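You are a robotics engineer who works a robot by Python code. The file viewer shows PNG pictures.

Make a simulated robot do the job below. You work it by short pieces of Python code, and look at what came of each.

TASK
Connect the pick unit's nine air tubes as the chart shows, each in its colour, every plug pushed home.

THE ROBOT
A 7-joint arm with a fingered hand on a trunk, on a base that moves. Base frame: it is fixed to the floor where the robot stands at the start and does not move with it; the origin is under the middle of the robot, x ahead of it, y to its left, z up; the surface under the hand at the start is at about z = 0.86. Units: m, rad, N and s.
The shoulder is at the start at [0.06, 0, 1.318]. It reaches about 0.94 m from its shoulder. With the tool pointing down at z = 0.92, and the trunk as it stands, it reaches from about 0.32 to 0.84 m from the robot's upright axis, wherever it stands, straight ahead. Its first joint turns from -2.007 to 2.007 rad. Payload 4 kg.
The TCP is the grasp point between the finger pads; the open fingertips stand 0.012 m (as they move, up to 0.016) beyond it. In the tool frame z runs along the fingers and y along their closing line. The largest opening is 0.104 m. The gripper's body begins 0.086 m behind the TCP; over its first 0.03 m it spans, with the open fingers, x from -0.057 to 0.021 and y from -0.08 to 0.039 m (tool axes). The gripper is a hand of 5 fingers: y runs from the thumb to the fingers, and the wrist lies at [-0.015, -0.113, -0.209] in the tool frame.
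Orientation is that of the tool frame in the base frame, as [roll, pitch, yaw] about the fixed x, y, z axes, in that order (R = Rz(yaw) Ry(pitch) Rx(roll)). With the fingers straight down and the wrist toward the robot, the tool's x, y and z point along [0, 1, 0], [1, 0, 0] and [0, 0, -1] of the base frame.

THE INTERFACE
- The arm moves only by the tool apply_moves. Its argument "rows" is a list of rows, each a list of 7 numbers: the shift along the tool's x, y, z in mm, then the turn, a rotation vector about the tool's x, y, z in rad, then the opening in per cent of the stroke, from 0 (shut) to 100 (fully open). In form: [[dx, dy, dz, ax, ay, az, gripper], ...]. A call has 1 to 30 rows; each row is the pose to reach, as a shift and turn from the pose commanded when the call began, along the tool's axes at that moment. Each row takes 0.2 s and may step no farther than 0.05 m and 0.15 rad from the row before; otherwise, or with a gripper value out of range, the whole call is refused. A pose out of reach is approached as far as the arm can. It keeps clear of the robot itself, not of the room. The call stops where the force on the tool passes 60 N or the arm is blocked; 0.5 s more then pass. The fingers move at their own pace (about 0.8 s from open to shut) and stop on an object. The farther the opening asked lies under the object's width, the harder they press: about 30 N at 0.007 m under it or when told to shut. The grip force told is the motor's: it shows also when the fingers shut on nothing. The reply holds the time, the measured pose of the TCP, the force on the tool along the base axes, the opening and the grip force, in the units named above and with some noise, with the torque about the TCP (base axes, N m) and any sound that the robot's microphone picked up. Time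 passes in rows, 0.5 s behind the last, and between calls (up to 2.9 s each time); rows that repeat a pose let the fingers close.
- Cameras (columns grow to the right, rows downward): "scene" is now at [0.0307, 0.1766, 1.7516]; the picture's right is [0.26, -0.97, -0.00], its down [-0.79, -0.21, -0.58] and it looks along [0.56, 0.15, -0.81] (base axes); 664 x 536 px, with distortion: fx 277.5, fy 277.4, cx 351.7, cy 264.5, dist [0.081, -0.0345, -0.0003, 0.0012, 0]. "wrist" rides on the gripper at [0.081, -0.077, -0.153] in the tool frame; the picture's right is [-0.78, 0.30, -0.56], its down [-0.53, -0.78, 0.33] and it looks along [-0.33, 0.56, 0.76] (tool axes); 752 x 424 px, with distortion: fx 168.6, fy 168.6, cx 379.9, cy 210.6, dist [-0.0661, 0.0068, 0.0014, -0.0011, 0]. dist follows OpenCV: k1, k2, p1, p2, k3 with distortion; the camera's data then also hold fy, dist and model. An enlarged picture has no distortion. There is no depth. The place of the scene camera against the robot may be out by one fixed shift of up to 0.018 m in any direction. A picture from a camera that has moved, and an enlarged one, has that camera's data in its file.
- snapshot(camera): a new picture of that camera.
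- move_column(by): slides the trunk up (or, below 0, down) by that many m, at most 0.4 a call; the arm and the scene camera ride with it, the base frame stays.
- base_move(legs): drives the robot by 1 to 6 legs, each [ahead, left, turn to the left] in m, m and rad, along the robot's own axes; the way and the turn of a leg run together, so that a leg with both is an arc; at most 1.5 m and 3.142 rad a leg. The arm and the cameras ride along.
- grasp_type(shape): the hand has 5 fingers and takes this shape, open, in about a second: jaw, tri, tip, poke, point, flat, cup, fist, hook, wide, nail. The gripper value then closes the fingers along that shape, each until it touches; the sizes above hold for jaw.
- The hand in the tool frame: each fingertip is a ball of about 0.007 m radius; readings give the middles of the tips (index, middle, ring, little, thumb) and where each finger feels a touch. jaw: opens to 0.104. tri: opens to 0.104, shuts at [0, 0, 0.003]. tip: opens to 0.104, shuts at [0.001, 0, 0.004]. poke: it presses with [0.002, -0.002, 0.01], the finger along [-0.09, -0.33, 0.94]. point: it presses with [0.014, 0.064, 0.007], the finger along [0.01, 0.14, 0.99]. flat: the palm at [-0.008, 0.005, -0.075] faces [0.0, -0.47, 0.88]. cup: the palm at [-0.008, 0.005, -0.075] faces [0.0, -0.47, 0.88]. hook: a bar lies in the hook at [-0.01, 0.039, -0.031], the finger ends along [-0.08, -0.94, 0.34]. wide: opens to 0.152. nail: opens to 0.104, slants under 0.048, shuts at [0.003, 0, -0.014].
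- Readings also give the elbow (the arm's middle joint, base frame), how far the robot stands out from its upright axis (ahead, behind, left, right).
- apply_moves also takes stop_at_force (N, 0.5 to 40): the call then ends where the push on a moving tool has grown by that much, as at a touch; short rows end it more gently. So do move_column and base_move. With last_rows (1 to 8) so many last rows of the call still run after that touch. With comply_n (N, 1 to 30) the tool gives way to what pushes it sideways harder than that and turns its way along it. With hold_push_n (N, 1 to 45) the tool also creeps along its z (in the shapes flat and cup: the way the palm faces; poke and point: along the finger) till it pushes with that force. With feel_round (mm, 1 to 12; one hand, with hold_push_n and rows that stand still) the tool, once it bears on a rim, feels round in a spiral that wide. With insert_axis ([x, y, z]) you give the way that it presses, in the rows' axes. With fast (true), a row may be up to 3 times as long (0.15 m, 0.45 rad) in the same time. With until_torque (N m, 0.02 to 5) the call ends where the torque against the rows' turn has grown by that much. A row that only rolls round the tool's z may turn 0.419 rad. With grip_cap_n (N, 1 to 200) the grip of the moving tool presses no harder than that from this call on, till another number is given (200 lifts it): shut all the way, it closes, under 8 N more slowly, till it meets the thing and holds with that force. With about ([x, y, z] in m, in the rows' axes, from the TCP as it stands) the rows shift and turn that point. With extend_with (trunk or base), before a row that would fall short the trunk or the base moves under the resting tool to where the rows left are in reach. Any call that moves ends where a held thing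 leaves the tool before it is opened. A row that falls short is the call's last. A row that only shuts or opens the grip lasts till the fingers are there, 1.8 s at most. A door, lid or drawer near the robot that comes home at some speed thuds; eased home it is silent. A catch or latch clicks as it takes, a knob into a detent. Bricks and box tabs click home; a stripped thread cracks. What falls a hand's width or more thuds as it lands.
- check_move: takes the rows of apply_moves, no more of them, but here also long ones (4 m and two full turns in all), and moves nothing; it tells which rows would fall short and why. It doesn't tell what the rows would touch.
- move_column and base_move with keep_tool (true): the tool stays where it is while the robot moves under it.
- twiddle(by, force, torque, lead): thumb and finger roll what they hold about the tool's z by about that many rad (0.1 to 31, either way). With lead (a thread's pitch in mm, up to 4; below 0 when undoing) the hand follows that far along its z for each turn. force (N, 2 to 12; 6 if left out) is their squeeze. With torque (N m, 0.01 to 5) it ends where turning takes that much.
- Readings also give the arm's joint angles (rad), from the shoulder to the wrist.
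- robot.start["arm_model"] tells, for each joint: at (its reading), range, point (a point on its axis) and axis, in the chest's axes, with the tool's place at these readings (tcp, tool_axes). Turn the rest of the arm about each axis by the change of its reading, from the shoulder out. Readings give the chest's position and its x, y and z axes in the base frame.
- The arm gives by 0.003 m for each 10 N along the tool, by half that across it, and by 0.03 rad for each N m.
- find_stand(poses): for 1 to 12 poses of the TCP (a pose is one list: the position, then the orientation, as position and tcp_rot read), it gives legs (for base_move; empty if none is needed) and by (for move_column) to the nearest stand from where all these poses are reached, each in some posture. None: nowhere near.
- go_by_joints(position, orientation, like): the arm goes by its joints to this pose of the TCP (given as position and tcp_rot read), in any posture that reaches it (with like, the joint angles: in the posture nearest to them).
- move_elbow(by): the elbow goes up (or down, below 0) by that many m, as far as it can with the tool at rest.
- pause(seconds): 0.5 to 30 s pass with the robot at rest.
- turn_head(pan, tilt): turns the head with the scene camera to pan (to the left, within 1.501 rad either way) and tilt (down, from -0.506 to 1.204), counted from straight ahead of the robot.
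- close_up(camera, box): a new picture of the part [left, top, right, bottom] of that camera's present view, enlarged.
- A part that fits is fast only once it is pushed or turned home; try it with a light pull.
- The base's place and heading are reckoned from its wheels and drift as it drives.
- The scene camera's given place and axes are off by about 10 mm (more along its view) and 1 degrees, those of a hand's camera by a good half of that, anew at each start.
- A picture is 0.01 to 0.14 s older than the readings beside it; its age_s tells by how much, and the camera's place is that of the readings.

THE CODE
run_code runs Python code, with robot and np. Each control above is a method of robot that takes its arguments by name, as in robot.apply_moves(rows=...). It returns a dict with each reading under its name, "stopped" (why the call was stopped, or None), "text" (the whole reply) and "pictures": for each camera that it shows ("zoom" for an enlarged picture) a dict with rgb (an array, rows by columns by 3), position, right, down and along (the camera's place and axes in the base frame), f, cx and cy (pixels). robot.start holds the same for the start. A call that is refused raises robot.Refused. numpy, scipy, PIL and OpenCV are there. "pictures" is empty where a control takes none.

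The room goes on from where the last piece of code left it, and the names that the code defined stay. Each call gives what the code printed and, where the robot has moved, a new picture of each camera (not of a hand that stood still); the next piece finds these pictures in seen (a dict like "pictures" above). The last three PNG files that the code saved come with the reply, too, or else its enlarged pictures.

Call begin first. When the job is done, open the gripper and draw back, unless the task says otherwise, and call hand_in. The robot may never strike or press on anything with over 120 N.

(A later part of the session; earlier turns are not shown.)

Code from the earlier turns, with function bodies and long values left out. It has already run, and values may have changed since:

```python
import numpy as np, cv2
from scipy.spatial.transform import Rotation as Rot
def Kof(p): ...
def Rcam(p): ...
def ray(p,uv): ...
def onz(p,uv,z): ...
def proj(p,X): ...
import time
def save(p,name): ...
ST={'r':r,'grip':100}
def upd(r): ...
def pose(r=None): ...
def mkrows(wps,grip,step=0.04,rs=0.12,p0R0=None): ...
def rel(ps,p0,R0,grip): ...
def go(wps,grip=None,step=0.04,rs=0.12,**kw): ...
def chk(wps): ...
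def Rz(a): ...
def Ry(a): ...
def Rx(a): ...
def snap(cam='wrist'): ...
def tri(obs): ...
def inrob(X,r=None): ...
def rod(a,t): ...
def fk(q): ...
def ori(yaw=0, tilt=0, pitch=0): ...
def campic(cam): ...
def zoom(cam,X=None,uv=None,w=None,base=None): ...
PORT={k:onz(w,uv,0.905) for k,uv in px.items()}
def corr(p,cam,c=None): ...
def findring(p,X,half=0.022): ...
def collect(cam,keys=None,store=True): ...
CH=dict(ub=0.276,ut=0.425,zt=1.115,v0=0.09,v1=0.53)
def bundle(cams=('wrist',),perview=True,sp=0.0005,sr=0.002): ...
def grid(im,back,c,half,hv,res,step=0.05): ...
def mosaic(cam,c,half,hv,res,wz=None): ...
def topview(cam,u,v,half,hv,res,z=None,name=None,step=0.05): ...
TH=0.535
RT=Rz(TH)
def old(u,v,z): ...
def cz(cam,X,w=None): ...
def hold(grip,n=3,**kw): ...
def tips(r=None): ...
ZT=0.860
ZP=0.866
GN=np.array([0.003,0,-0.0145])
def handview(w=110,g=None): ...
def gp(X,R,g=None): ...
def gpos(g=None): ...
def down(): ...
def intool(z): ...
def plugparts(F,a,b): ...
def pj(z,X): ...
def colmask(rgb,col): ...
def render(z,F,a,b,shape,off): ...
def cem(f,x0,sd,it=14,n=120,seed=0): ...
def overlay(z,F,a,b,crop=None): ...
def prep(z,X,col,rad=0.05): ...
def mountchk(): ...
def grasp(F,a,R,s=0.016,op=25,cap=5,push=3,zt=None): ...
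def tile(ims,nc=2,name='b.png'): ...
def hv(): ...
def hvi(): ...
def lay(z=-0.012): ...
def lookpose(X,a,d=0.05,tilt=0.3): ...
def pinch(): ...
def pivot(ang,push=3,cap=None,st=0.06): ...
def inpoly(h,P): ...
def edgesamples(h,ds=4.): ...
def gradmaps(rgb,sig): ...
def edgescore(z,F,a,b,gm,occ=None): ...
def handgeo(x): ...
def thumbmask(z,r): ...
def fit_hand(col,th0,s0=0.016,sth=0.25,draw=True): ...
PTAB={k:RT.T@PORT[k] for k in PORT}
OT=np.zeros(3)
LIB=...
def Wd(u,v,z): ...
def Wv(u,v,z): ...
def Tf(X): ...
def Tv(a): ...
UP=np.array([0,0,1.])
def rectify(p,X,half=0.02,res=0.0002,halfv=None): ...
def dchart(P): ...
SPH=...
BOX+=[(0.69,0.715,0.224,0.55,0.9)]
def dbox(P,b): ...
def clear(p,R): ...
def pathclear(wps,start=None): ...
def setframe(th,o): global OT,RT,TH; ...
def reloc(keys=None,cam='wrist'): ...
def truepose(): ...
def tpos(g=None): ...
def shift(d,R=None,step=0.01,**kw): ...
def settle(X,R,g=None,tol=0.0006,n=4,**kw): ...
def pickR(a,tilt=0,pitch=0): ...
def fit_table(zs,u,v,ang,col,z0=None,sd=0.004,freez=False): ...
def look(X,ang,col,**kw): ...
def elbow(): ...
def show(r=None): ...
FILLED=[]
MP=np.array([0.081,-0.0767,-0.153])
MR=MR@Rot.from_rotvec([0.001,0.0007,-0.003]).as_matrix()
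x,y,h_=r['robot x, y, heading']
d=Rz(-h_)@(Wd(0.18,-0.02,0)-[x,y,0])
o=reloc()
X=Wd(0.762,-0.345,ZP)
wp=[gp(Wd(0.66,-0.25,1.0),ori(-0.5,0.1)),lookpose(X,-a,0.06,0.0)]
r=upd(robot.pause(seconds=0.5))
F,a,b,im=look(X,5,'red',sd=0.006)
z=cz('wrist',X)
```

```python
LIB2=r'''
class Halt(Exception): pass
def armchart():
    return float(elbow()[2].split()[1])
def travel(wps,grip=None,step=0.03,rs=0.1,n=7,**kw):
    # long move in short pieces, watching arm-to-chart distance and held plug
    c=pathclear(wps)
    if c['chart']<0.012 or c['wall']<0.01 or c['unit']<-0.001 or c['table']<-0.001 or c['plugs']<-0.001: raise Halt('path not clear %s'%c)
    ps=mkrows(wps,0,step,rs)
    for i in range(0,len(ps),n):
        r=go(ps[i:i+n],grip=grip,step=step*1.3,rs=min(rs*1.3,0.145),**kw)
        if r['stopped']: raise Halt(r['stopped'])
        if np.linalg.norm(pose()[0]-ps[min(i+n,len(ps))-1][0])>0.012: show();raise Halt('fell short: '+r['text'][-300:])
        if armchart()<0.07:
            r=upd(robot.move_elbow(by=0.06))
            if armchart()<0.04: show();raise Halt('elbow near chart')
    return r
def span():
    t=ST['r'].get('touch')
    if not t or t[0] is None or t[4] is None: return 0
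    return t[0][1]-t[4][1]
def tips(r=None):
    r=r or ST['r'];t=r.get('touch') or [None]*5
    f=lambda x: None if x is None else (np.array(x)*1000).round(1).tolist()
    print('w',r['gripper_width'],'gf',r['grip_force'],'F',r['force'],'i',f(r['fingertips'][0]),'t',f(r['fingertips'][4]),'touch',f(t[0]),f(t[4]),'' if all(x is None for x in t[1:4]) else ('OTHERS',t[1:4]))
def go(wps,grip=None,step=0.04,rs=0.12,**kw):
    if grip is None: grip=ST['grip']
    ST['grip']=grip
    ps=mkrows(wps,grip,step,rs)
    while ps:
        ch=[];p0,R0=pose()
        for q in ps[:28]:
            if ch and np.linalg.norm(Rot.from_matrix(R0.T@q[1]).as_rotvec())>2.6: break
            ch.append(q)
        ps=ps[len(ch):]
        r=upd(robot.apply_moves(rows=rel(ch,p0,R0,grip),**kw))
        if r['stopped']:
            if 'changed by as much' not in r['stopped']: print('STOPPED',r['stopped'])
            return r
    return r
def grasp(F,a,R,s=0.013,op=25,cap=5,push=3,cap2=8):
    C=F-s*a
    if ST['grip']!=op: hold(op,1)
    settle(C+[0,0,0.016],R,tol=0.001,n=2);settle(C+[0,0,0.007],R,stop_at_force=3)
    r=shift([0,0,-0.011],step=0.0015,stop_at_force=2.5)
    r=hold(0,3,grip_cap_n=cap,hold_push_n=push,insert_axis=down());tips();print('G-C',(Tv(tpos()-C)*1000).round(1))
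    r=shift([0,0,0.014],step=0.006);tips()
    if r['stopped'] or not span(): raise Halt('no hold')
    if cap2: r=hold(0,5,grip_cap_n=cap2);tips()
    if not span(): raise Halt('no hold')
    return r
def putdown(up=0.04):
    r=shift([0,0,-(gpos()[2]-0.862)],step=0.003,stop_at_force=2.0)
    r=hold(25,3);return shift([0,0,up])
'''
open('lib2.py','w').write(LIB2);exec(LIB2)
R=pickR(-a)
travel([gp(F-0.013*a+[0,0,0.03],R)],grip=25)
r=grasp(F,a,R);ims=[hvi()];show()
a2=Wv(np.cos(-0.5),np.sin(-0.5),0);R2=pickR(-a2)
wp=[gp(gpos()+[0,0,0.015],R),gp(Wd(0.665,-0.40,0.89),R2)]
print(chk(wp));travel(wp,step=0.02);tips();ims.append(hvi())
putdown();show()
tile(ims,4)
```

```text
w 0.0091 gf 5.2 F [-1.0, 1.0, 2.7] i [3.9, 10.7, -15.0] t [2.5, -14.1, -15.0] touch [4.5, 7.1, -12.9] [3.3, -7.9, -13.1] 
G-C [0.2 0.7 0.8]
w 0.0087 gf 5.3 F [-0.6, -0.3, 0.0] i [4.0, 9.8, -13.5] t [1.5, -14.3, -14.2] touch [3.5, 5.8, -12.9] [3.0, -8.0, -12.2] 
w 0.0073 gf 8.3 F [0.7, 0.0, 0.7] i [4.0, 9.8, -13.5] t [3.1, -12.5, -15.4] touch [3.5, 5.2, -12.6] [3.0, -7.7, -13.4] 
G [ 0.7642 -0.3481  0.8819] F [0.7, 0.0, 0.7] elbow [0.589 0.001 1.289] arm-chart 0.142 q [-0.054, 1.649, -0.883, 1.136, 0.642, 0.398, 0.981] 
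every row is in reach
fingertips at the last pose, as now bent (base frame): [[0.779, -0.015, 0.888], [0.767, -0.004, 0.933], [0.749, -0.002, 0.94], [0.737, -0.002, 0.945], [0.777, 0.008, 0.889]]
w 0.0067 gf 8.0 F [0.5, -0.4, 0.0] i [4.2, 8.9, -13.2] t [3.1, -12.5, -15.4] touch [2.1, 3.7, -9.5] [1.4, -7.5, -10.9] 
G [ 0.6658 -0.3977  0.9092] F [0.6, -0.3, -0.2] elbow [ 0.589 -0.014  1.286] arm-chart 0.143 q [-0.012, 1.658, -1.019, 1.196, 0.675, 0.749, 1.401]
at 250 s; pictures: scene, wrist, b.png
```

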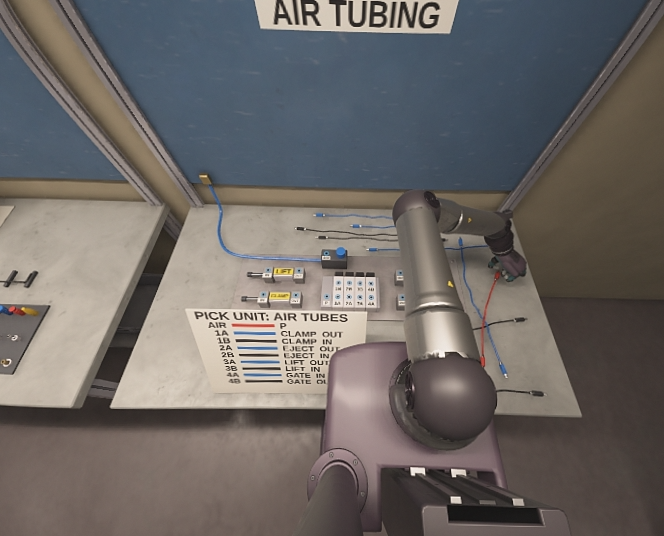

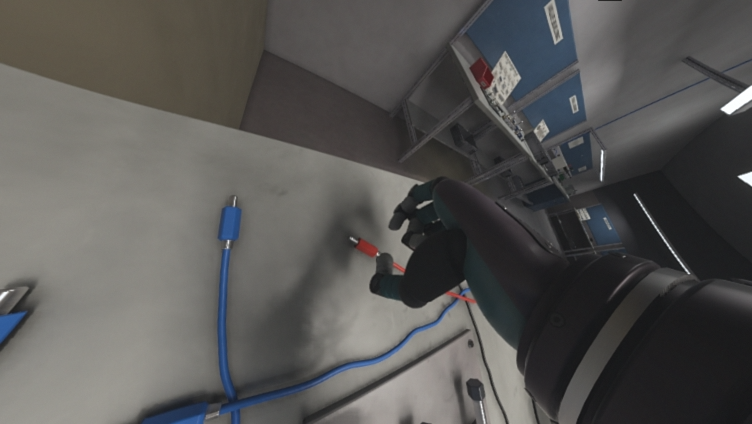

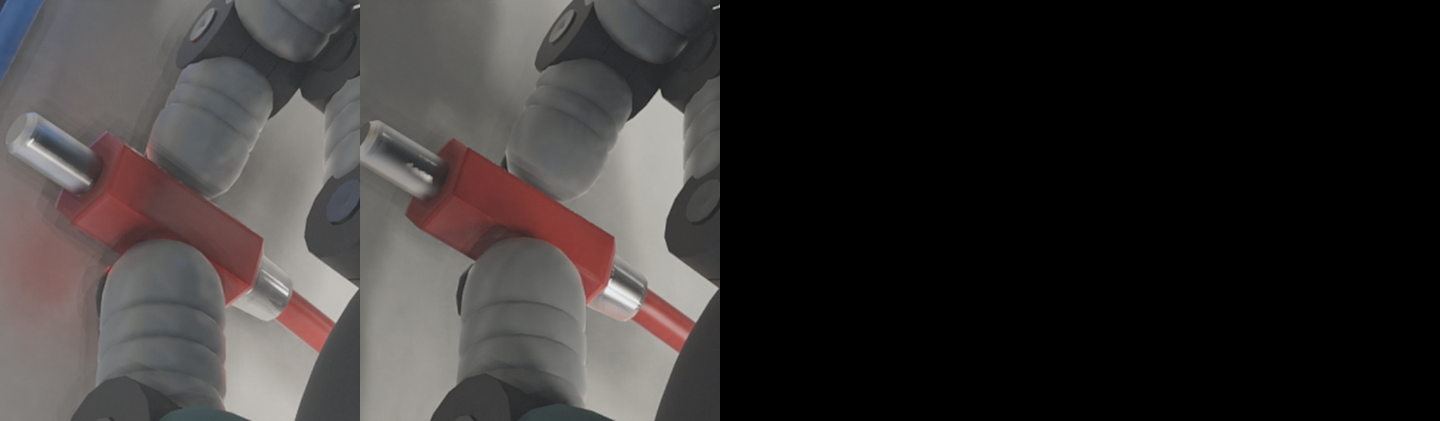

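```python
wp=[gp(Wd(0.62,-0.36,1.0),ori(-1.8,0)),gp(Wd(0.58,-0.33,1.02),ori(-0.5,0)),gp(Wd(0.60,-0.40,1.0),ori(0.7,0.1))]
print(chk(wp));travel(wp,grip=45,rs=0.12,n=10);show()
_=topview('wrist',0.52,-0.3,0.26,0.22,0.0006)
```

```text
every row is in reach
fingertips at the last pose, as now bent (base frame): [[0.729, -0.02, 0.999], [0.733, -0.048, 1.033], [0.749, -0.057, 1.039], [0.76, -0.062, 1.044], [0.715, -0.06, 1.001]]
G [ 0.6028 -0.4005  1.0004] F [0.5, -0.7, 0.0] elbow [ 0.412 -0.297  1.445] arm-chart 0.235 q [1.011, 1.197, -0.005, 1.178, -2.419, -1.1, 1.007]
at 258 s; pictures: scene, wrist, wrist_top.png
```

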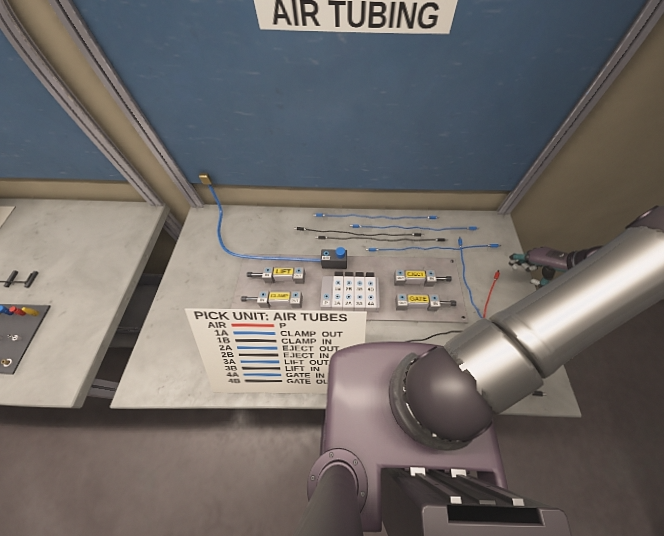

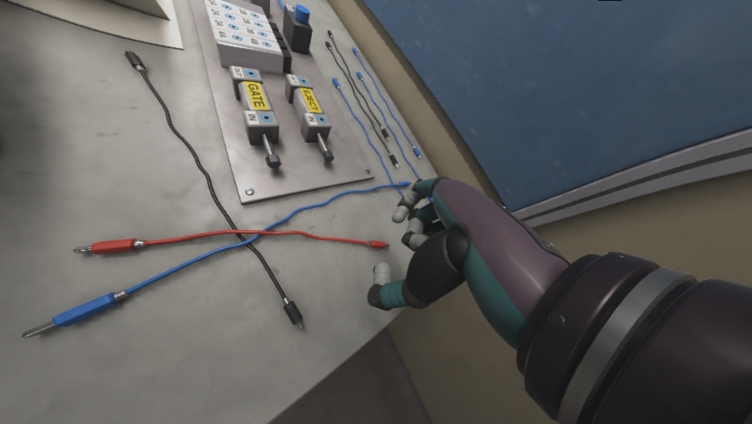

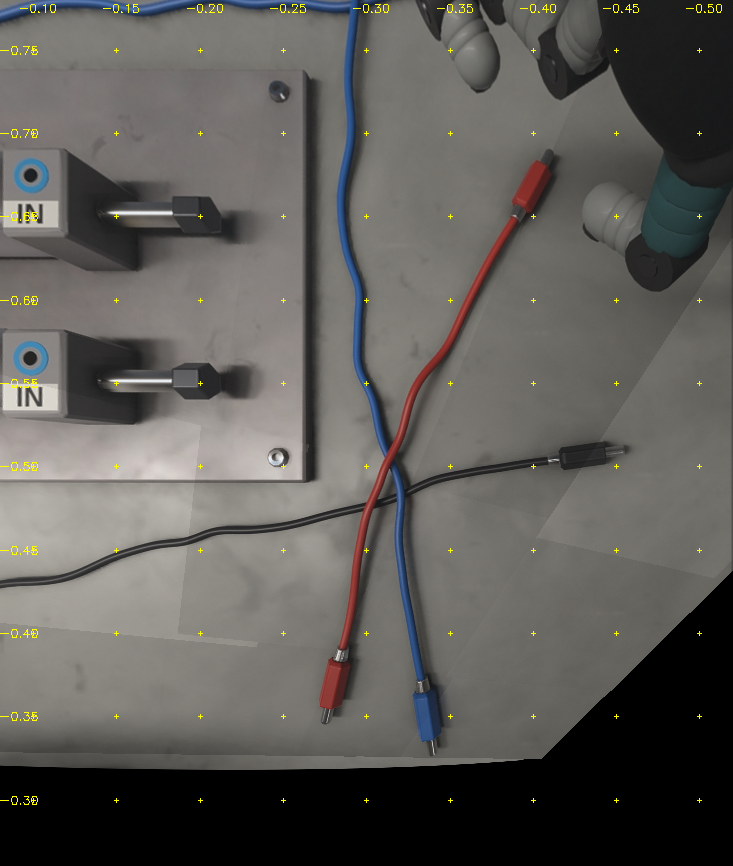

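```python
def pick(u,v,ang,col,z0=None,d=0.05,ltilt=0.25,s=0.013,sd=0.004,op=25,lookonly=False):
    X=Wd(u,v,z0 or ZP);a=Wv(np.cos(np.radians(ang)),np.sin(np.radians(ang)),0)
    travel([lookpose(X,a,d,ltilt)],grip=45);upd(robot.pause(seconds=0.5))
    F,a,b,im=look(X,ang,col,z0=z0,sd=sd);ST['lk']=(F,a,b);ims=[im]
    if lookonly: tile(ims);return
    R=pickR(a)
    travel([gp(F-s*a+[0,0,0.028],R)],grip=op)
    try: grasp(F,a,R,s=s,op=op)
    finally: ims.append(hvi());tile(ims,4)
    h=fit_hand(col,1.6,s0=s);ims[-1]=h['im'];tile(ims,4);ST['h']=h
    return ims
ims=pick(0.668,-0.399,-27,'red')
R=ori(np.pi/2)
wp=[gp(gpos()+[0,0,0.05],pose()[1]),gp(Wd(0.69,-0.25,0.95),R),gp(Wd(0.675,-0.153,0.945),R)]
print(chk(wp));travel(wp,step=0.02);tips();show()
h=fit_hand('red',ST['h']['th'],s0=0.013);ims.append(h['im']);tile(ims,4)
```

```text
fit mid [ 0.6676 -0.3981  0.866 ] ang -27.9 el 0.0 score 0.87 420
w 0.0087 gf 5.5 F [-1.0, -0.5, 3.0] i [3.7, 9.8, -14.1] t [2.8, -14.5, -15.5] touch [3.9, 7.1, -12.0] [2.8, -9.2, -13.8] 
G-C [ 0.3 -0.1  1.8]
w 0.0072 gf 4.8 F [-0.2, 0.2, -0.1] i [4.3, 8.8, -13.5] t [2.8, -14.5, -15.5] touch [3.9, 5.1, -12.1] [2.9, -8.0, -13.0] 
w 0.0054 gf 7.7 F [-0.6, -0.3, -0.4] i [4.5, 7.7, -13.0] t [3.1, -13.9, -15.0] touch [2.5, 3.8, -10.0] [2.0, -8.3, -9.9] 
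hand fit: s 12.6 theta 97.8 side -1.4 roll 27.6 off [-0.5246  0.2385  3.795 ] tip [-0.0211 -0.0035 -0.0135] score 455
every row is in reach
fingertips at the last pose, as now bent (base frame): [[0.654, 0.217, 0.946], [0.67, 0.215, 0.992], [0.686, 0.221, 0.998], [0.697, 0.226, 1.003], [0.666, 0.2, 0.948]]
w 0.005 gf 8.6 F [-0.4, -0.3, -0.2] i [4.5, 7.7, -13.0] t [3.5, -12.4, -14.1] touch [1.3, 3.2, -9.0] [2.4, -8.2, -10.9] 
G [ 0.674  -0.1542  0.9484] F [-0.4, -0.3, -0.2] elbow [ 0.537 -0.157  1.436] arm-chart 0.227 q [0.436, 1.218, -0.094, 1.356, -2.388, -1.066, 0.529] 
hand fit: s 13.0 theta 100.1 side -0.9 roll 29.2 off [-0.7904 -0.4275  4.4965] tip [-0.0214 -0.0032 -0.0134] score 379
at 278 s; pictures: scene, wrist, b.png
```

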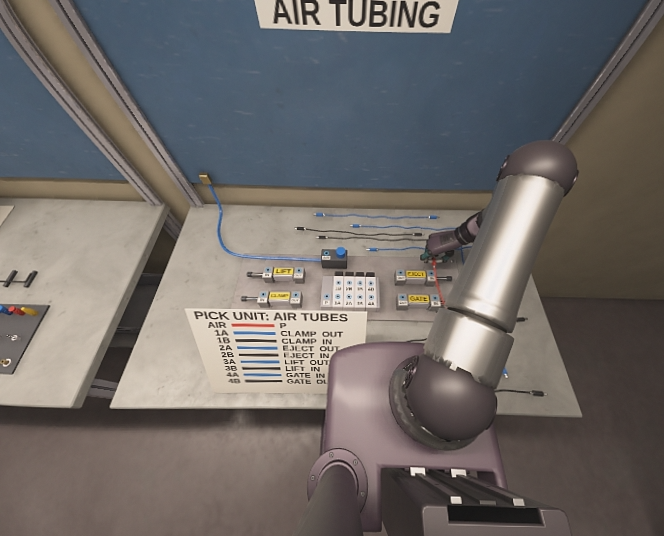

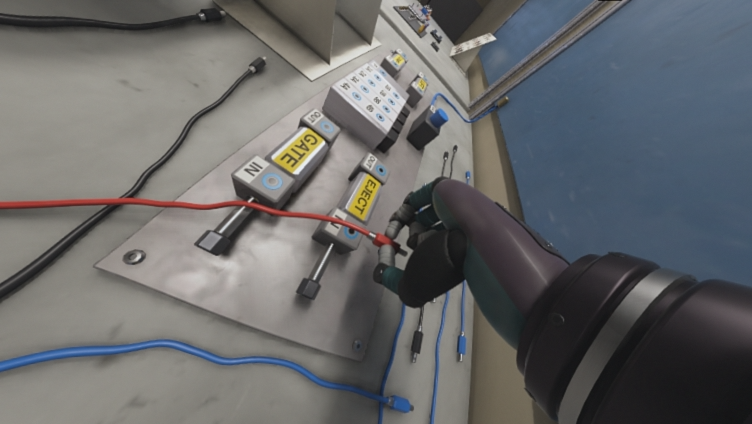

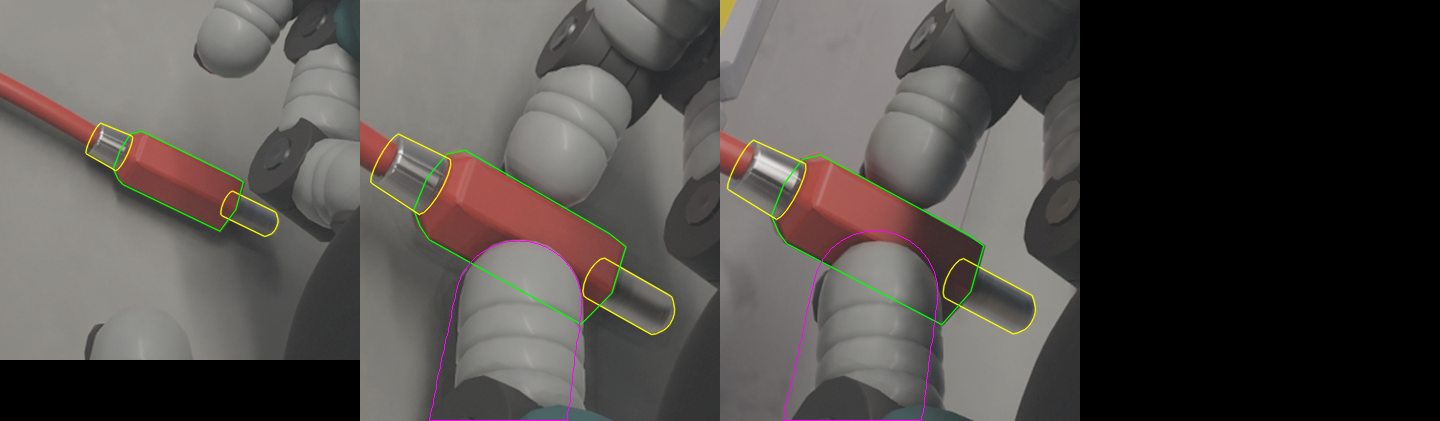

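```python
def edge_pivot(h,E,R,th_end,sa=0.0298,nst=3,col='red'):
    # E: point on the block's top edge (world); R: hand orientation; the edge runs round the pinch
    pc=pinch();O=h['F']+((pc-h['F'])@h['a'])*h['a'];s=(h['F']-O)@h['a'];L=sa-s
    def e_tool(th,gap=0):
        a=np.array([-np.sin(th),0,np.cos(th)]);n=np.array([np.cos(th),0,np.sin(th)])
        return O-L*a+(0.004+gap)*n
    th0=h['th'];ims=[]
    settle(E,R,g=e_tool(th0,0.010),tol=0.001,n=2);settle(E,R,g=e_tool(th0,0.003),stop_at_force=2)
    pt,Rt=truepose();pm,Rm=pose();bias=(pm+Rm@O)-(pt+Rt@O);Rb=Rm@Rt.T@R
    ths=np.linspace(th0,th_end,nst+1)
    for t0,t1 in zip(ths[:-1],ths[1:]):
        wps=[gp(E+bias-R@(e_tool(t)-O),Rb,O) for t in np.linspace(t0,t1,6)[1:]]
        r=go(wps,step=0.004,stop_at_force=14);tips();ims.append(hvi())
        if r['stopped']: print(r['stopped']);break
    return ims
E=Wd(PTAB['EI'][0]+0.013,PTAB['EI'][1],0.914)
ims=edge_pivot(h,E,ori(np.pi/2),np.radians(35))
r=shift(Wv(0.004,0,0.004),step=0.003);tips();ims.append(hvi())
tile(ims,4)
if span():
    h=fit_hand('red',0.7,s0=0.013);ims[-1]=h['im'];tile(ims,4)
```

```text
w 0.005 gf 8.3 F [-0.6, -0.1, 0.7] i [4.5, 7.7, -13.0] t [3.5, -12.4, -14.1] touch [1.3, 2.5, -9.1] [1.4, -8.2, -10.4] 
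w 0.0051 gf 7.6 F [-0.6, 0.1, 1.8] i [4.5, 7.7, -13.0] t [2.0, -13.4, -14.7] touch [2.1, 3.9, -9.2] [0.3, -8.6, -9.3] 
w 0.0053 gf 8.4 F [3.1, 1.5, 0.3] i [4.5, 7.7, -13.0] t [2.0, -13.4, -14.7] touch [2.1, 3.6, -12.4] [2.2, -9.2, -12.0] 
w 0.0055 gf 8.6 F [0.4, 0.5, -0.2] i [4.5, 7.7, -13.0] t [3.0, -14.1, -13.6] touch [2.8, 3.9, -14.6] [3.4, -8.7, -12.8] 
hand fit: s 16.5 theta 63.2 side -2.3 roll 11.7 off [0.1425 0.4798 0.3241] tip [-0.0215 -0.0039 -0.0001] score 306
at 288 s; pictures: scene, wrist, b.png
```

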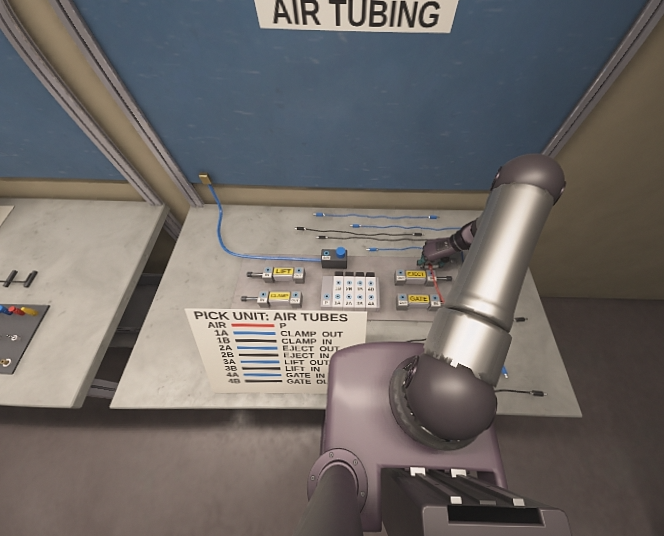

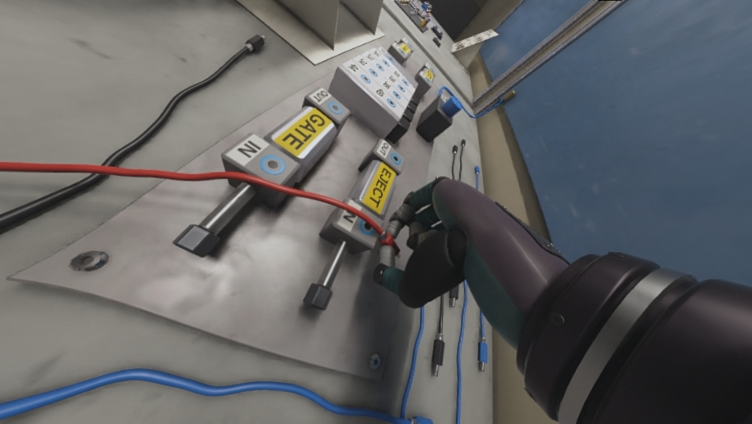

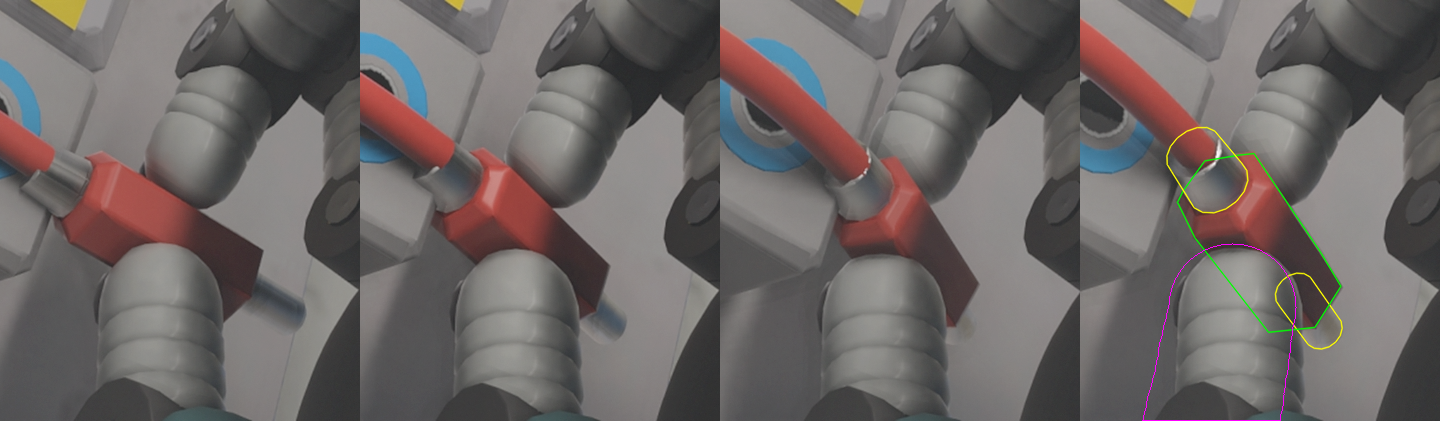

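```python
def edge_pivot(h,E,R,th_end,sa=0.0298,nst=2,first=False):
    pc=pinch();O=h['F']+((pc-h['F'])@h['a'])*h['a'];s=(h['F']-O)@h['a'];L=sa-s
    def e_tool(th,gap=0):
        a=np.array([-np.sin(th),0,np.cos(th)]);n=np.array([np.cos(th),0,np.sin(th)])
        return O-L*a+(0.004+gap)*n
    th0=h['th'];ims=[]
    if first: settle(E,R,g=e_tool(th0,0.010),tol=0.001,n=2)
    settle(E,R,g=e_tool(th0,0.0025),stop_at_force=3)
    pt,Rt=truepose();pm,Rm=pose();bias=(pm+Rm@O)-(pt+Rt@O);Rb=Rm@Rt.T@R
    ths=np.linspace(th0,th_end,nst+1)
    for t0,t1 in zip(ths[:-1],ths[1:]):
        wps=[gp(E+bias-R@(e_tool(t)-O),Rb,O) for t in np.linspace(t0,t1,6)[1:]]
        r=go(wps,step=0.004,stop_at_force=12);tips();ims.append(hvi())
        if r['stopped']: print(r['stopped']);break
    pt,Rt=truepose();print('edge in tool',(Rt.T@(E-pt)-O)*1000,'aim',(e_tool(th_end)-O)*1000)
    return ims
ims=edge_pivot(h,E,ori(np.pi/2),np.radians(25))
r=shift(Wv(0.005,0,0.002),step=0.003);tips();ims.append(hvi())
tile(ims,4)
if span():
    h=fit_hand('red',0.7,s0=0.016);ims[-1]=h['im']
    for cap in (12,16):
        r=hold(0,5,grip_cap_n=cap);tips()
    h=fit_hand('red',h['th'],s0=0.016);ims.append(h['im'])
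    tile(ims,4)
```

```text
w 0.0055 gf 8.3 F [-0.3, 0.7, 1.7] i [4.3, 7.9, -14.0] t [2.3, -14.3, -14.7] touch [3.7, 4.0, -13.8] [3.0, -7.9, -13.0] 
w 0.0058 gf 8.7 F [4.8, 2.2, 2.2] i [4.3, 7.9, -14.0] t [2.0, -14.0, -15.3] touch [2.9, 3.9, -12.7] [1.9, -8.2, -12.9] 
edge in tool [ 11.715    1.7648 -11.0892] aim [  9.2503   0.     -10.3726]
w 0.0056 gf 7.8 F [1.3, 0.5, -0.4] i [4.3, 7.9, -14.0] t [4.4, -13.8, -14.5] touch [4.8, 3.7, -14.3] [4.4, -7.7, -14.4] 
hand fit: s 17.0 theta 51.3 side -4.5 roll 3.0 off [-0.5047  0.4262 -0.5762] tip [-0.0187 -0.0048  0.0032] score 230
w 0.0055 gf 12.0 F [-0.3, -0.1, -0.4] i [4.3, 7.8, -12.6] t [4.0, -13.8, -14.8] touch [3.8, 4.0, -13.3] [3.9, -8.3, -13.7] 
w 0.0055 gf 16.2 F [0.1, 0.0, 0.6] i [3.9, 7.7, -14.2] t [4.0, -13.8, -14.8] touch [2.4, 3.9, -13.4] [3.6, -8.4, -13.8] 
hand fit: s 16.1 theta 53.6 side -4.8 roll 3.9 off [-0.4832  0.5414 -0.5795] tip [-0.0191 -0.0049  0.0015] score 238
at 297 s; pictures: scene, wrist, b.png
```

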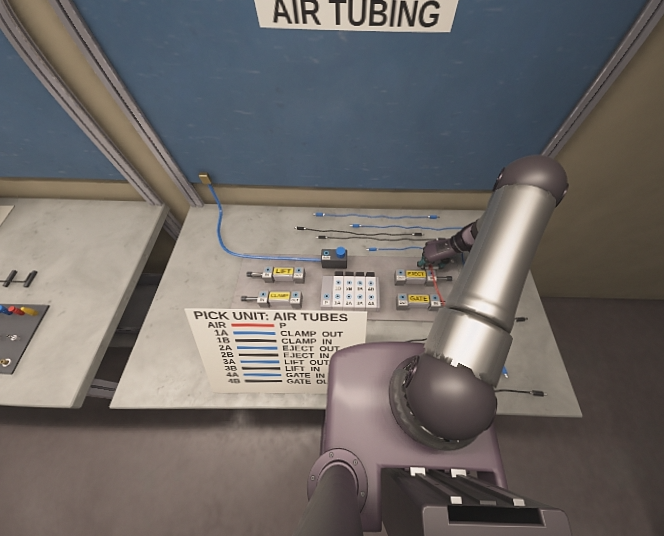

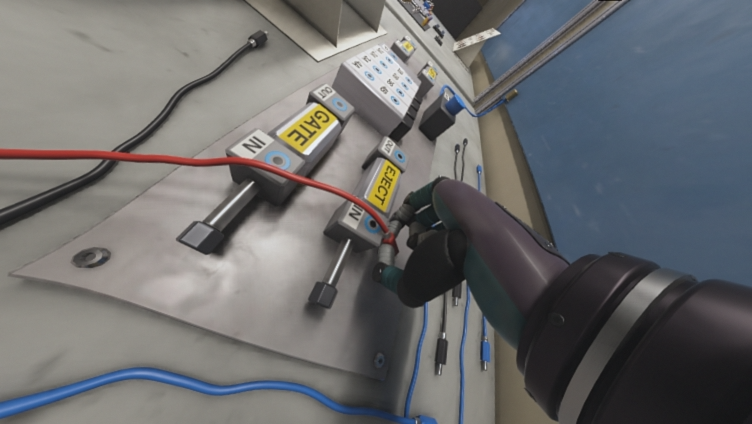

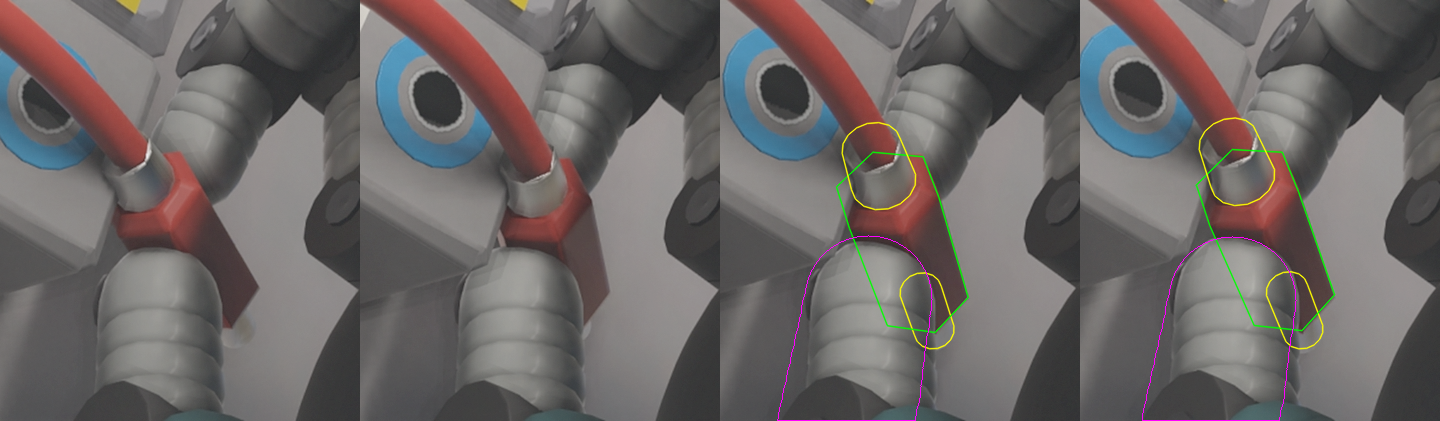

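```python
def insR(a,yaw):
    e=np.array([0,1.,0]);e-=a*(e@a);e/=np.linalg.norm(e);A=np.array([a,e,np.cross(a,e)]).T
    y=Wv(np.cos(yaw),np.sin(yaw),0);B=np.array([-UP,y,np.cross(-UP,y)]).T
    return B@A.T
def reach(p,R):
    r=ST['r'];C=np.array(r['chest axes']).T;w=C.T@(p+R@[-0.015,-0.113,-0.209]-r['chest position'])
    return np.linalg.norm(w-[0.0586,0,0])
def yawscan(k,h,yaws=range(-180,180,15)):
    for y in yaws:
        R=insR(h['a'],np.radians(y));p=PORT[k]-R@h['F'];c=clear(p,R)
        if min(c.values())>-0.004: print(y,c,'reach %.3f'%reach(p,R))
yawscan('AIR',h)
zs=cz('scene',PORT['AIR']);save(zs,'b.png')
```

```text
-180 {'chart': 0.252, 'wall': 0.093, 'table': 0.067, 'unit': 0.006, 'plugs': 9.0} reach 0.751
-165 {'chart': 0.243, 'wall': 0.141, 'table': 0.067, 'unit': 0.006, 'plugs': 9.0} reach 0.728
-150 {'chart': 0.234, 'wall': 0.187, 'table': 0.067, 'unit': 0.003, 'plugs': 9.0} reach 0.698
-135 {'chart': 0.19, 'wall': 0.217, 'table': 0.067, 'unit': 0.001, 'plugs': 9.0} reach 0.661
30 {'chart': 0.19, 'wall': 0.19, 'table': 0.067, 'unit': 0.002, 'plugs': 9.0} reach 0.521
45 {'chart': 0.219, 'wall': 0.175, 'table': 0.067, 'unit': -0.002, 'plugs': 9.0} reach 0.567
120 {'chart': 0.286, 'wall': 0.008, 'table': 0.067, 'unit': 0.002, 'plugs': 9.0} reach 0.748
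135 {'chart': 0.275, 'wall': 0.01, 'table': 0.067, 'unit': 0.006, 'plugs': 9.0} reach 0.763
150 {'chart': 0.265, 'wall': 0.026, 'table': 0.067, 'unit': 0.006, 'plugs': 9.0} reach 0.768
165 {'chart': 0.257, 'wall': 0.054, 'table': 0.067, 'unit': 0.006, 'plugs': 9.0} reach 0.764
at 297 s; pictures: b.png
```

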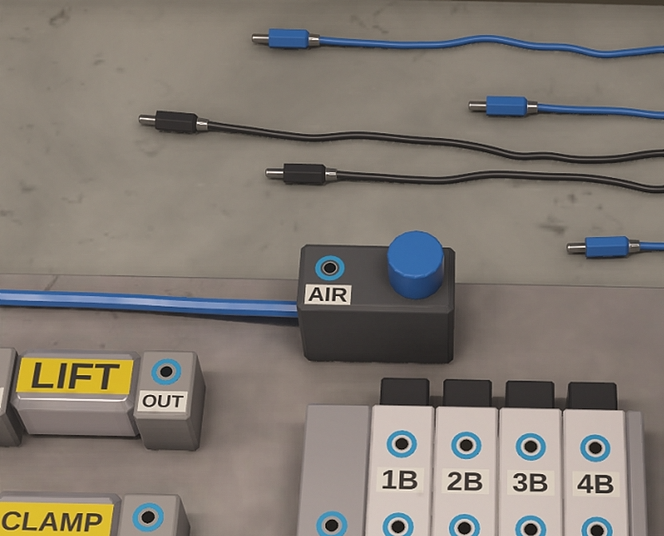

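```python
def hp(X,R): return gp(X,R,ST['h']['tip'])
ST['h']=h
R=pose()[1]
wp=[gp(gpos()+Wv(0.01,0,0.05),R),gp(Wd(0.62,-0.15,1.08),R),hp(Wd(0.58,-0.12,1.12),insR(h['a'],1.2))]
print(chk(wp));travel(wp,step=0.02,rs=0.08);tips();show()
for ys in ([1.9,2.6,3.2,3.67],[0.3,-0.6,-1.5,-2.2,-2.62]):
    wp=[hp(Wd(0.64,0.0+0.03*i,1.12),insR(h['a'],y)) for i,y in enumerate(ys)]+[hp(PORT['AIR']+[0,0,0.05],insR(h['a'],ys[-1])),hp(PORT['AIR']-[0,0,0.012],insR(h['a'],ys[-1]))]
    print(pathclear(wp),chk(wp))
```

```text
every row is in reach
fingertips at the last pose, as now bent (base frame): [[0.559, 0.204, 1.148], [0.604, 0.2, 1.164], [0.619, 0.2, 1.154], [0.63, 0.202, 1.147], [0.564, 0.184, 1.147]]
w 0.005 gf 16.1 F [0.2, 0.0, -0.5] i [3.8, 8.7, -13.1] t [2.8, -13.0, -14.6] touch [2.1, 4.1, -12.1] [2.5, -7.8, -13.6] 
G [ 0.5805 -0.1165  1.147 ] F [0.2, 0.0, -0.5] elbow [ 0.516 -0.131  1.496] arm-chart 0.231 q [0.389, 1.021, -0.236, 1.41, -2.457, -1.827, 1.368] 
{'chart': 0.132, 'wall': 0.07, 'table': 0.067, 'unit': 0.003, 'plugs': 9.0} would fall short: row 2, 3, 4, 6 (row 2: joint 5, 6 at its end (1 is at the shoulder); short by 0.019 m and 0.559 rad; the last pose is in reach with the trunk moved by -0.05 m; with extend_with the robot looks for a place from which the rows are in reach)
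fingertips at the last pose, as now bent (base frame): [[0.494, 0.526, 0.953], [0.461, 0.557, 0.97], [0.449, 0.567, 0.959], [0.439, 0.572, 0.953], [0.502, 0.546, 0.951]]
{'chart': 0.068, 'wall': 0.187, 'table': 0.067, 'unit': 0.003, 'plugs': 9.0} would fall short: row 4, 5, 6, 7 (row 4: joint 5, 6 at its end (1 is at the shoulder); short by 0.009 m and 2.059 rad; the last pose is in reach with the trunk moved by -0.05 m; with extend_with the robot looks for a place from which the rows are in reach)
fingertips at the last pose, as now bent (base frame): [[0.494, 0.526, 0.953], [0.461, 0.558, 0.97], [0.449, 0.567, 0.959], [0.44, 0.573, 0.953], [0.502, 0.546, 0.951]]
at 303 s; pictures: scene, wrist
```

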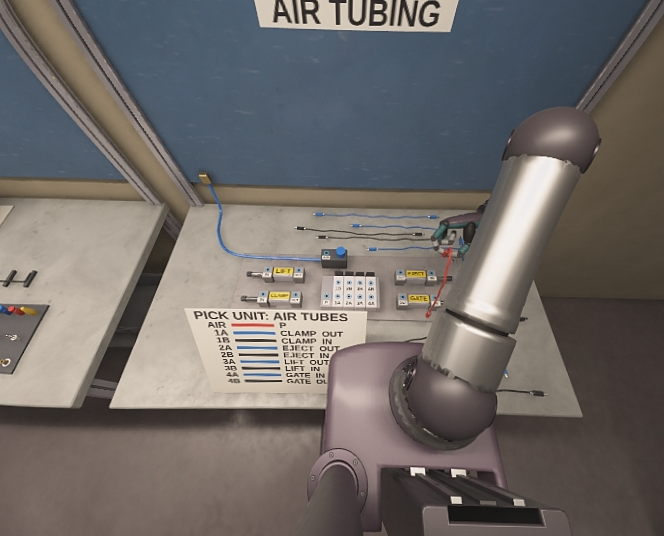

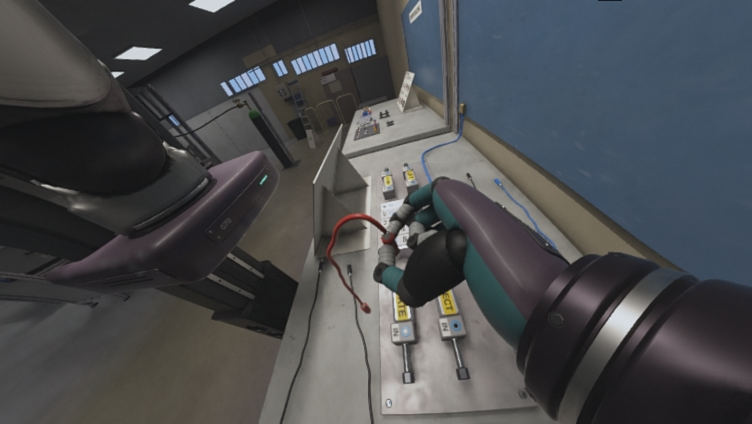

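```python
h=fit_hand('red',h['th'],s0=0.016);ST['h']=h
def knobclear(p,R):
    Q=(p+SPH[:,:3]@R.T-OT)@RT
    d=np.sqrt(np.maximum(0,np.hypot(Q[:,0]-0.699,Q[:,1]-0.157)-0.0165)**2+np.maximum(0,Q[:,2]-0.958)**2)-SPH[:,3]
    d2=dbox(Q,BOX[2])-SPH[:,3]
    return d.argmin(),d.min().round(4),d2.argmin(),d2.min().round(4)
for y in (15,25,30,35,40,45,55,65,-120,-135,-150):
    R=insR(h['a'],np.radians(y));print(y,knobclear(PORT['AIR']-R@h['F'],R))
for yf in (-135,-150):
    Rf=insR(h['a'],np.radians(yf))
    wp=[gp(Wd(0.6,-0.1,1.15),ori(0.8,0.2)),gp(Wd(0.62,-0.05,1.15),ori(-0.5,0)),gp(Wd(0.64,0.0,1.15),ori(-1.6,0)),gp(Wd(0.66,0.08,1.15),ori(np.radians(yf),0.2)),hp(Wd(0.68,0.12,1.1),Rf),hp(PORT['AIR']+[0,0,0.05],Rf),hp(PORT['AIR']-[0,0,0.012],Rf)]
    print(pathclear(wp),chk(wp))
tile([h['im']])
```

```text
hand fit: s 15.8 theta 53.7 side -0.1 roll 4.8 off [-0.2038  0.3765 -0.276 ] tip [-0.0193 -0.0018  0.0023] score 248
15 (np.int64(16), np.float64(-0.0049), np.int64(16), np.float64(-0.0068))
25 (np.int64(16), np.float64(0.0038), np.int64(16), np.float64(-0.0007))
30 (np.int64(7), np.float64(0.0055), np.int64(14), np.float64(0.0011))
35 (np.int64(7), np.float64(0.005), np.int64(14), np.float64(0.003))
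40 (np.int64(7), np.float64(0.0049), np.int64(14), np.float64(0.005))
45 (np.int64(6), np.float64(0.0016), np.int64(14), np.float64(0.0069))
55 (np.int64(6), np.float64(-0.0056), np.int64(1), np.float64(0.0075))
65 (np.int64(6), np.float64(-0.009), np.int64(1), np.float64(0.0075))
-120 (np.int64(2), np.float64(-0.0002), np.int64(14), np.float64(0.0001))
-135 (np.int64(2), np.float64(0.0093), np.int64(14), np.float64(0.0022))
-150 (np.int64(0), np.float64(0.0177), np.int64(13), np.float64(0.0028))
{'chart': 0.153, 'wall': 0.181, 'table': 0.065, 'unit': 0.002, 'plugs': 9.0} every row is in reach
fingertips at the last pose, as now bent (base frame): [[0.496, 0.526, 0.953], [0.456, 0.547, 0.97], [0.442, 0.554, 0.96], [0.432, 0.557, 0.953], [0.499, 0.547, 0.953]]
{'chart': 0.163, 'wall': 0.178, 'table': 0.065, 'unit': 0.003, 'plugs': 9.0} every row is in reach
fingertips at the last pose, as now bent (base frame): [[0.494, 0.527, 0.952], [0.46, 0.557, 0.97], [0.449, 0.567, 0.96], [0.439, 0.574, 0.953], [0.502, 0.547, 0.953]]
at 305 s; pictures: scene, wrist, b.png
```

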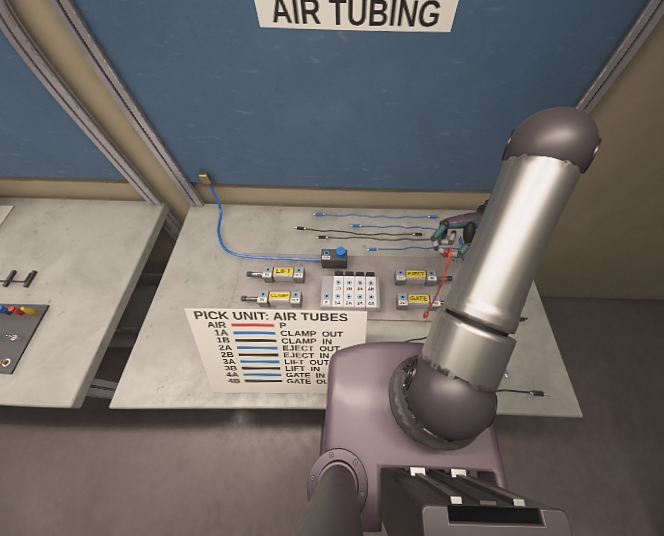

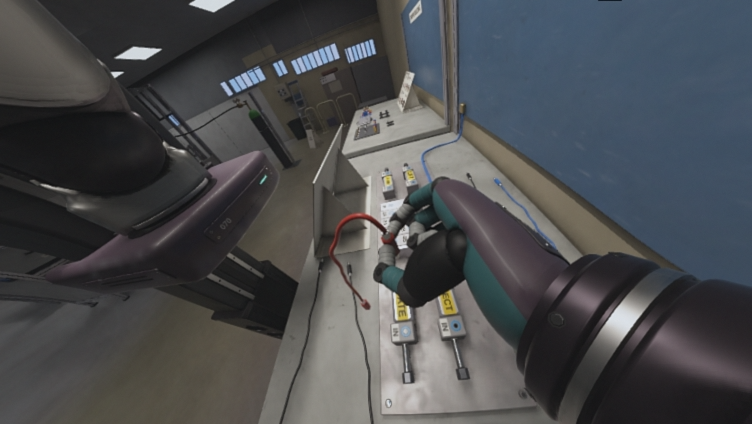

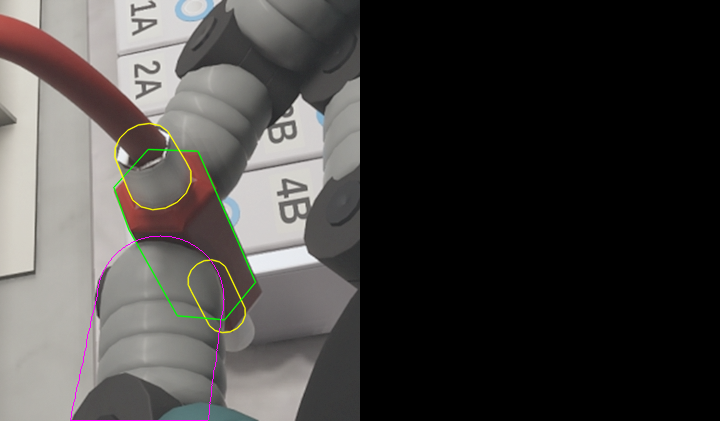

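```python
def totool(z,pt,Rt):
    q=dict(z);q['position']=Rt.T@(z['position']-pt)
    for k in ('right','down','along'): q[k]=Rt.T@z[k]
    q['Rc']=Rcam(q);return q
pt,Rt=truepose()
zs=totool(cz('scene',pt+Rt@h['F']),pt,Rt)
im=overlay(zs,h['F'],h['a'],h['b'],100);raw=zs['rgb']
c=pj(zs,(h['F']-0.012*h['a'])[None])[0].astype(int)
tile([cv2.resize(raw[c[1]-100:c[1]+100,c[0]-100:c[0]+100],None,fx=3,fy=3,interpolation=cv2.INTER_CUBIC),cv2.resize(im,None,fx=3,fy=3)])
print(zs['position'])
```

```text
[ 0.7456  0.1356 -0.0088]
at 305 s; pictures: b.png
```

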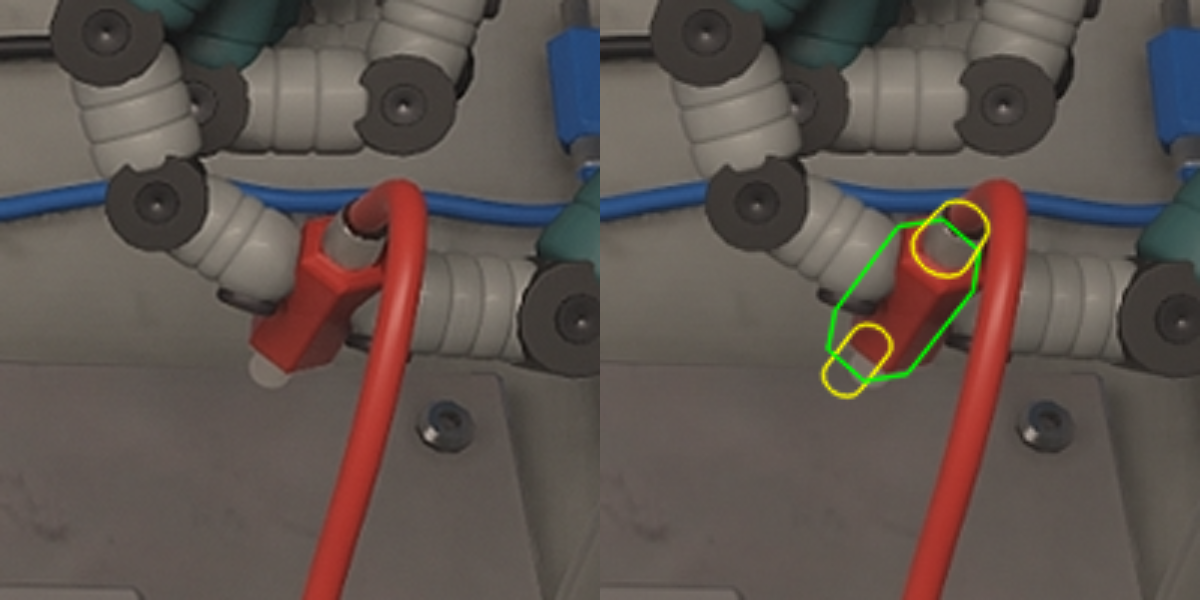

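```python
LIB3=r'''
def colmask(rgb,col):
    f=cv2.GaussianBlur(rgb,(0,0),0.8).astype(np.float32);R_,G_,B_=f[...,0],f[...,1],f[...,2]
    if col=='blue': s=((B_-R_)/(B_+R_+10)-0.14)/0.06
    elif col=='red': s=((R_-G_)/(R_+G_+10)-0.09)/0.04
    else:
        g=f.mean(2);bg=np.percentile(g,70);lo=np.percentile(g,2);s=((lo+0.4*(bg-lo))-g)/(0.12*(bg-lo))
    return np.clip(s,-1,1)
def render2(z,F,a,b,shape,off):
    parts=plugparts(F,a,b);m=np.zeros(shape,np.uint8)
    order=[0,1,2] if (F-z['position'])@a>0.013 else [2,1,0]
    for i in order:
        h=cv2.convexHull(((pj(z,parts[i])-off)*16).astype(np.int32));cv2.fillConvexPoly(m,h,255 if i==1 else 0,cv2.LINE_AA,4)
    return m
def fingermask(z,r,ref,rad=0.0082):
    # mask of thumb / index end links where they lie nearer to the camera than ref
    m=np.zeros(z['rgb'].shape[:2],np.uint8);o=z['position'];dref=np.linalg.norm(ref-o)
    for t,d,rr in ((np.array(r['fingertips'][4]),np.array([0,-0.026,-0.0055]),rad),(np.array(r['fingertips'][0]),np.array([0.001,0.018,-0.003]),rad-0.0007)):
        if np.linalg.norm(t-o)>dref+0.001: continue
        for k in np.linspace(0,1,10):
            X=t+k*d;c=pj(z,X[None])[0];cv2.circle(m,(int(c[0]),int(c[1])),int(rr*z['f']/((X-o)@z['Rc'][:,2])),1,-1)
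    return m.astype(np.float32)
def cropz(z,X,rad,px=360):
    # re-cut picture round X, looking straight at it
    o=z['position'];al=(X-o)/np.linalg.norm(X-o);Rc=Rcam(z);ri=Rc[:,0]-al*(Rc[:,0]@al);ri/=np.linalg.norm(ri);dn=np.cross(al,ri)
    f=px/2/rad*np.linalg.norm(X-o);Rn=np.array([ri,dn,al]).T
    Kn=np.array([[f,0,px/2],[0,f,px/2],[0,0,1]]);Hm=Kn@Rn.T@Rc@np.linalg.inv(Kof(z))
    return dict(rgb=cv2.warpPerspective(z['rgb'],Hm,(px,px),flags=cv2.INTER_CUBIC,borderMode=cv2.BORDER_REPLICATE),position=o,right=ri,down=dn,along=al,Rc=Rn,f=f,cx=px/2,cy=px/2)
def fit_hand(col,th0,s0=0.013,sth=0.2,scene=False,side0=None,x0=None):
    r=ST['r'];pc=pinch()
    ctr=pc+0.004*np.array([-np.sin(th0),0,np.cos(th0)])
    zs=[cropz(intool(hv()),ctr,0.028)]
    if scene:
        pt,Rt=truepose();zs.append(cropz(totool(cz('scene',pt+Rt@ctr),pt,Rt),ctr,0.028))
    occ=[fingermask(z,r,pc) for z in zs];ws=[colmask(z['rgb'],col)*(1-o) for z,o in zip(zs,occ)]
    f_=np.array(r['fingertips']);cl=f_[0]-f_[4];cl/=np.linalg.norm(cl)
    side0=-float(cl@np.array([-np.sin(th0),0,np.cos(th0)]))*0.7
    xp=np.array([pc[0],pc[1],pc[2]+(0.0035 if th0>1.25 else 0.0005),s0,th0,side0,0.5 if th0>1.25 else 0,0,0]);sp=np.array([0.002,0.0008,0.002,0.006,0.5,0.08,0.3,0.001,0.001])
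    def views(x):
        if not scene: return zs
        z=dict(zs[1]);z['position']=z['position']+x[7]*z['right']+x[8]*z['down'];return [zs[0],z]
    off=np.zeros(2)
    def mk(sig,wr):
        gms=[gradmaps(z['rgb'],sig*k) for z,k in zip(zs,(1,1.3))]
        def f(x):
            g=handgeo(x)
            return sum(edgescore(z,*g,gm,o)+wr*(render2(z,*g,w.shape,off)*w).sum()/255 for z,gm,o,w in zip(views(x),gms,occ,ws))-8*(((x-xp)/sp)**2).sum()
        return f
    sd=np.array([0.0012,0.0005,0.0012,0.003,sth,0.06,0.2,0.0007,0.0007])
    f1=mk(3,0.06);f2=mk(1.3,0.025);res=[]
    for seed in range(2):
        x,s=cem(f1,xp if x0 is None else x0,sd,it=10,n=110,seed=seed);x,s=cem(f2,x,sd*0.35,it=12,n=90,seed=seed);res.append((s,x))
    s,x=max(res,key=lambda t:t[0]);F,a,b=handgeo(x);tip=F+0.012*a
    g2=[handgeo(t[1]) for t in res];dd=np.linalg.norm((g2[0][0]+0.012*g2[0][1])-(g2[1][0]+0.012*g2[1][1]))
    print('hand fit: s %.1f theta %.1f side %.1f roll %.1f'%((F-pc)@a*1000,*np.degrees(x[4:7])),'off',((x[:3]-pc-((x[:3]-pc)@a)*a)*1000).round(1),'tip',(tip*1000).round(1),'score %.0f spread %.1fmm'%(s,dd*1000),(x[7:]*1000).round(1) if scene else '')
    ims=[overlay(z,F,a,b) for z in views(x)]
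    return dict(F=F,a=a,b=b,tip=tip,th=x[4],im=ims[0],ims=ims,score=s,x=x,s=float((F-pc)@a),col=col)
'''
open('lib3.py','w').write(LIB3);exec(LIB3)
t=time.time();h1=fit_hand('red',0.93,0.016);h=fit_hand('red',0.93,0.016,scene=True);print(time.time()-t);ST['h']=h
tile(h1['ims']+h['ims'],3)
```

```text
hand fit: s 16.7 theta 57.1 side -4.4 roll 6.5 off [-0.3  0.2 -0.5] tip [-21.1  -4.2   1.2] score 417 spread 0.1mm 
hand fit: s 15.3 theta 56.4 side -3.7 roll 6.1 off [-0.7 -0.7 -1.1] tip [-20.1  -4.7   0.2] score 860 spread 0.5mm [-0.4  0.5]
14.758086681365967
at 305 s; pictures: b.png
```

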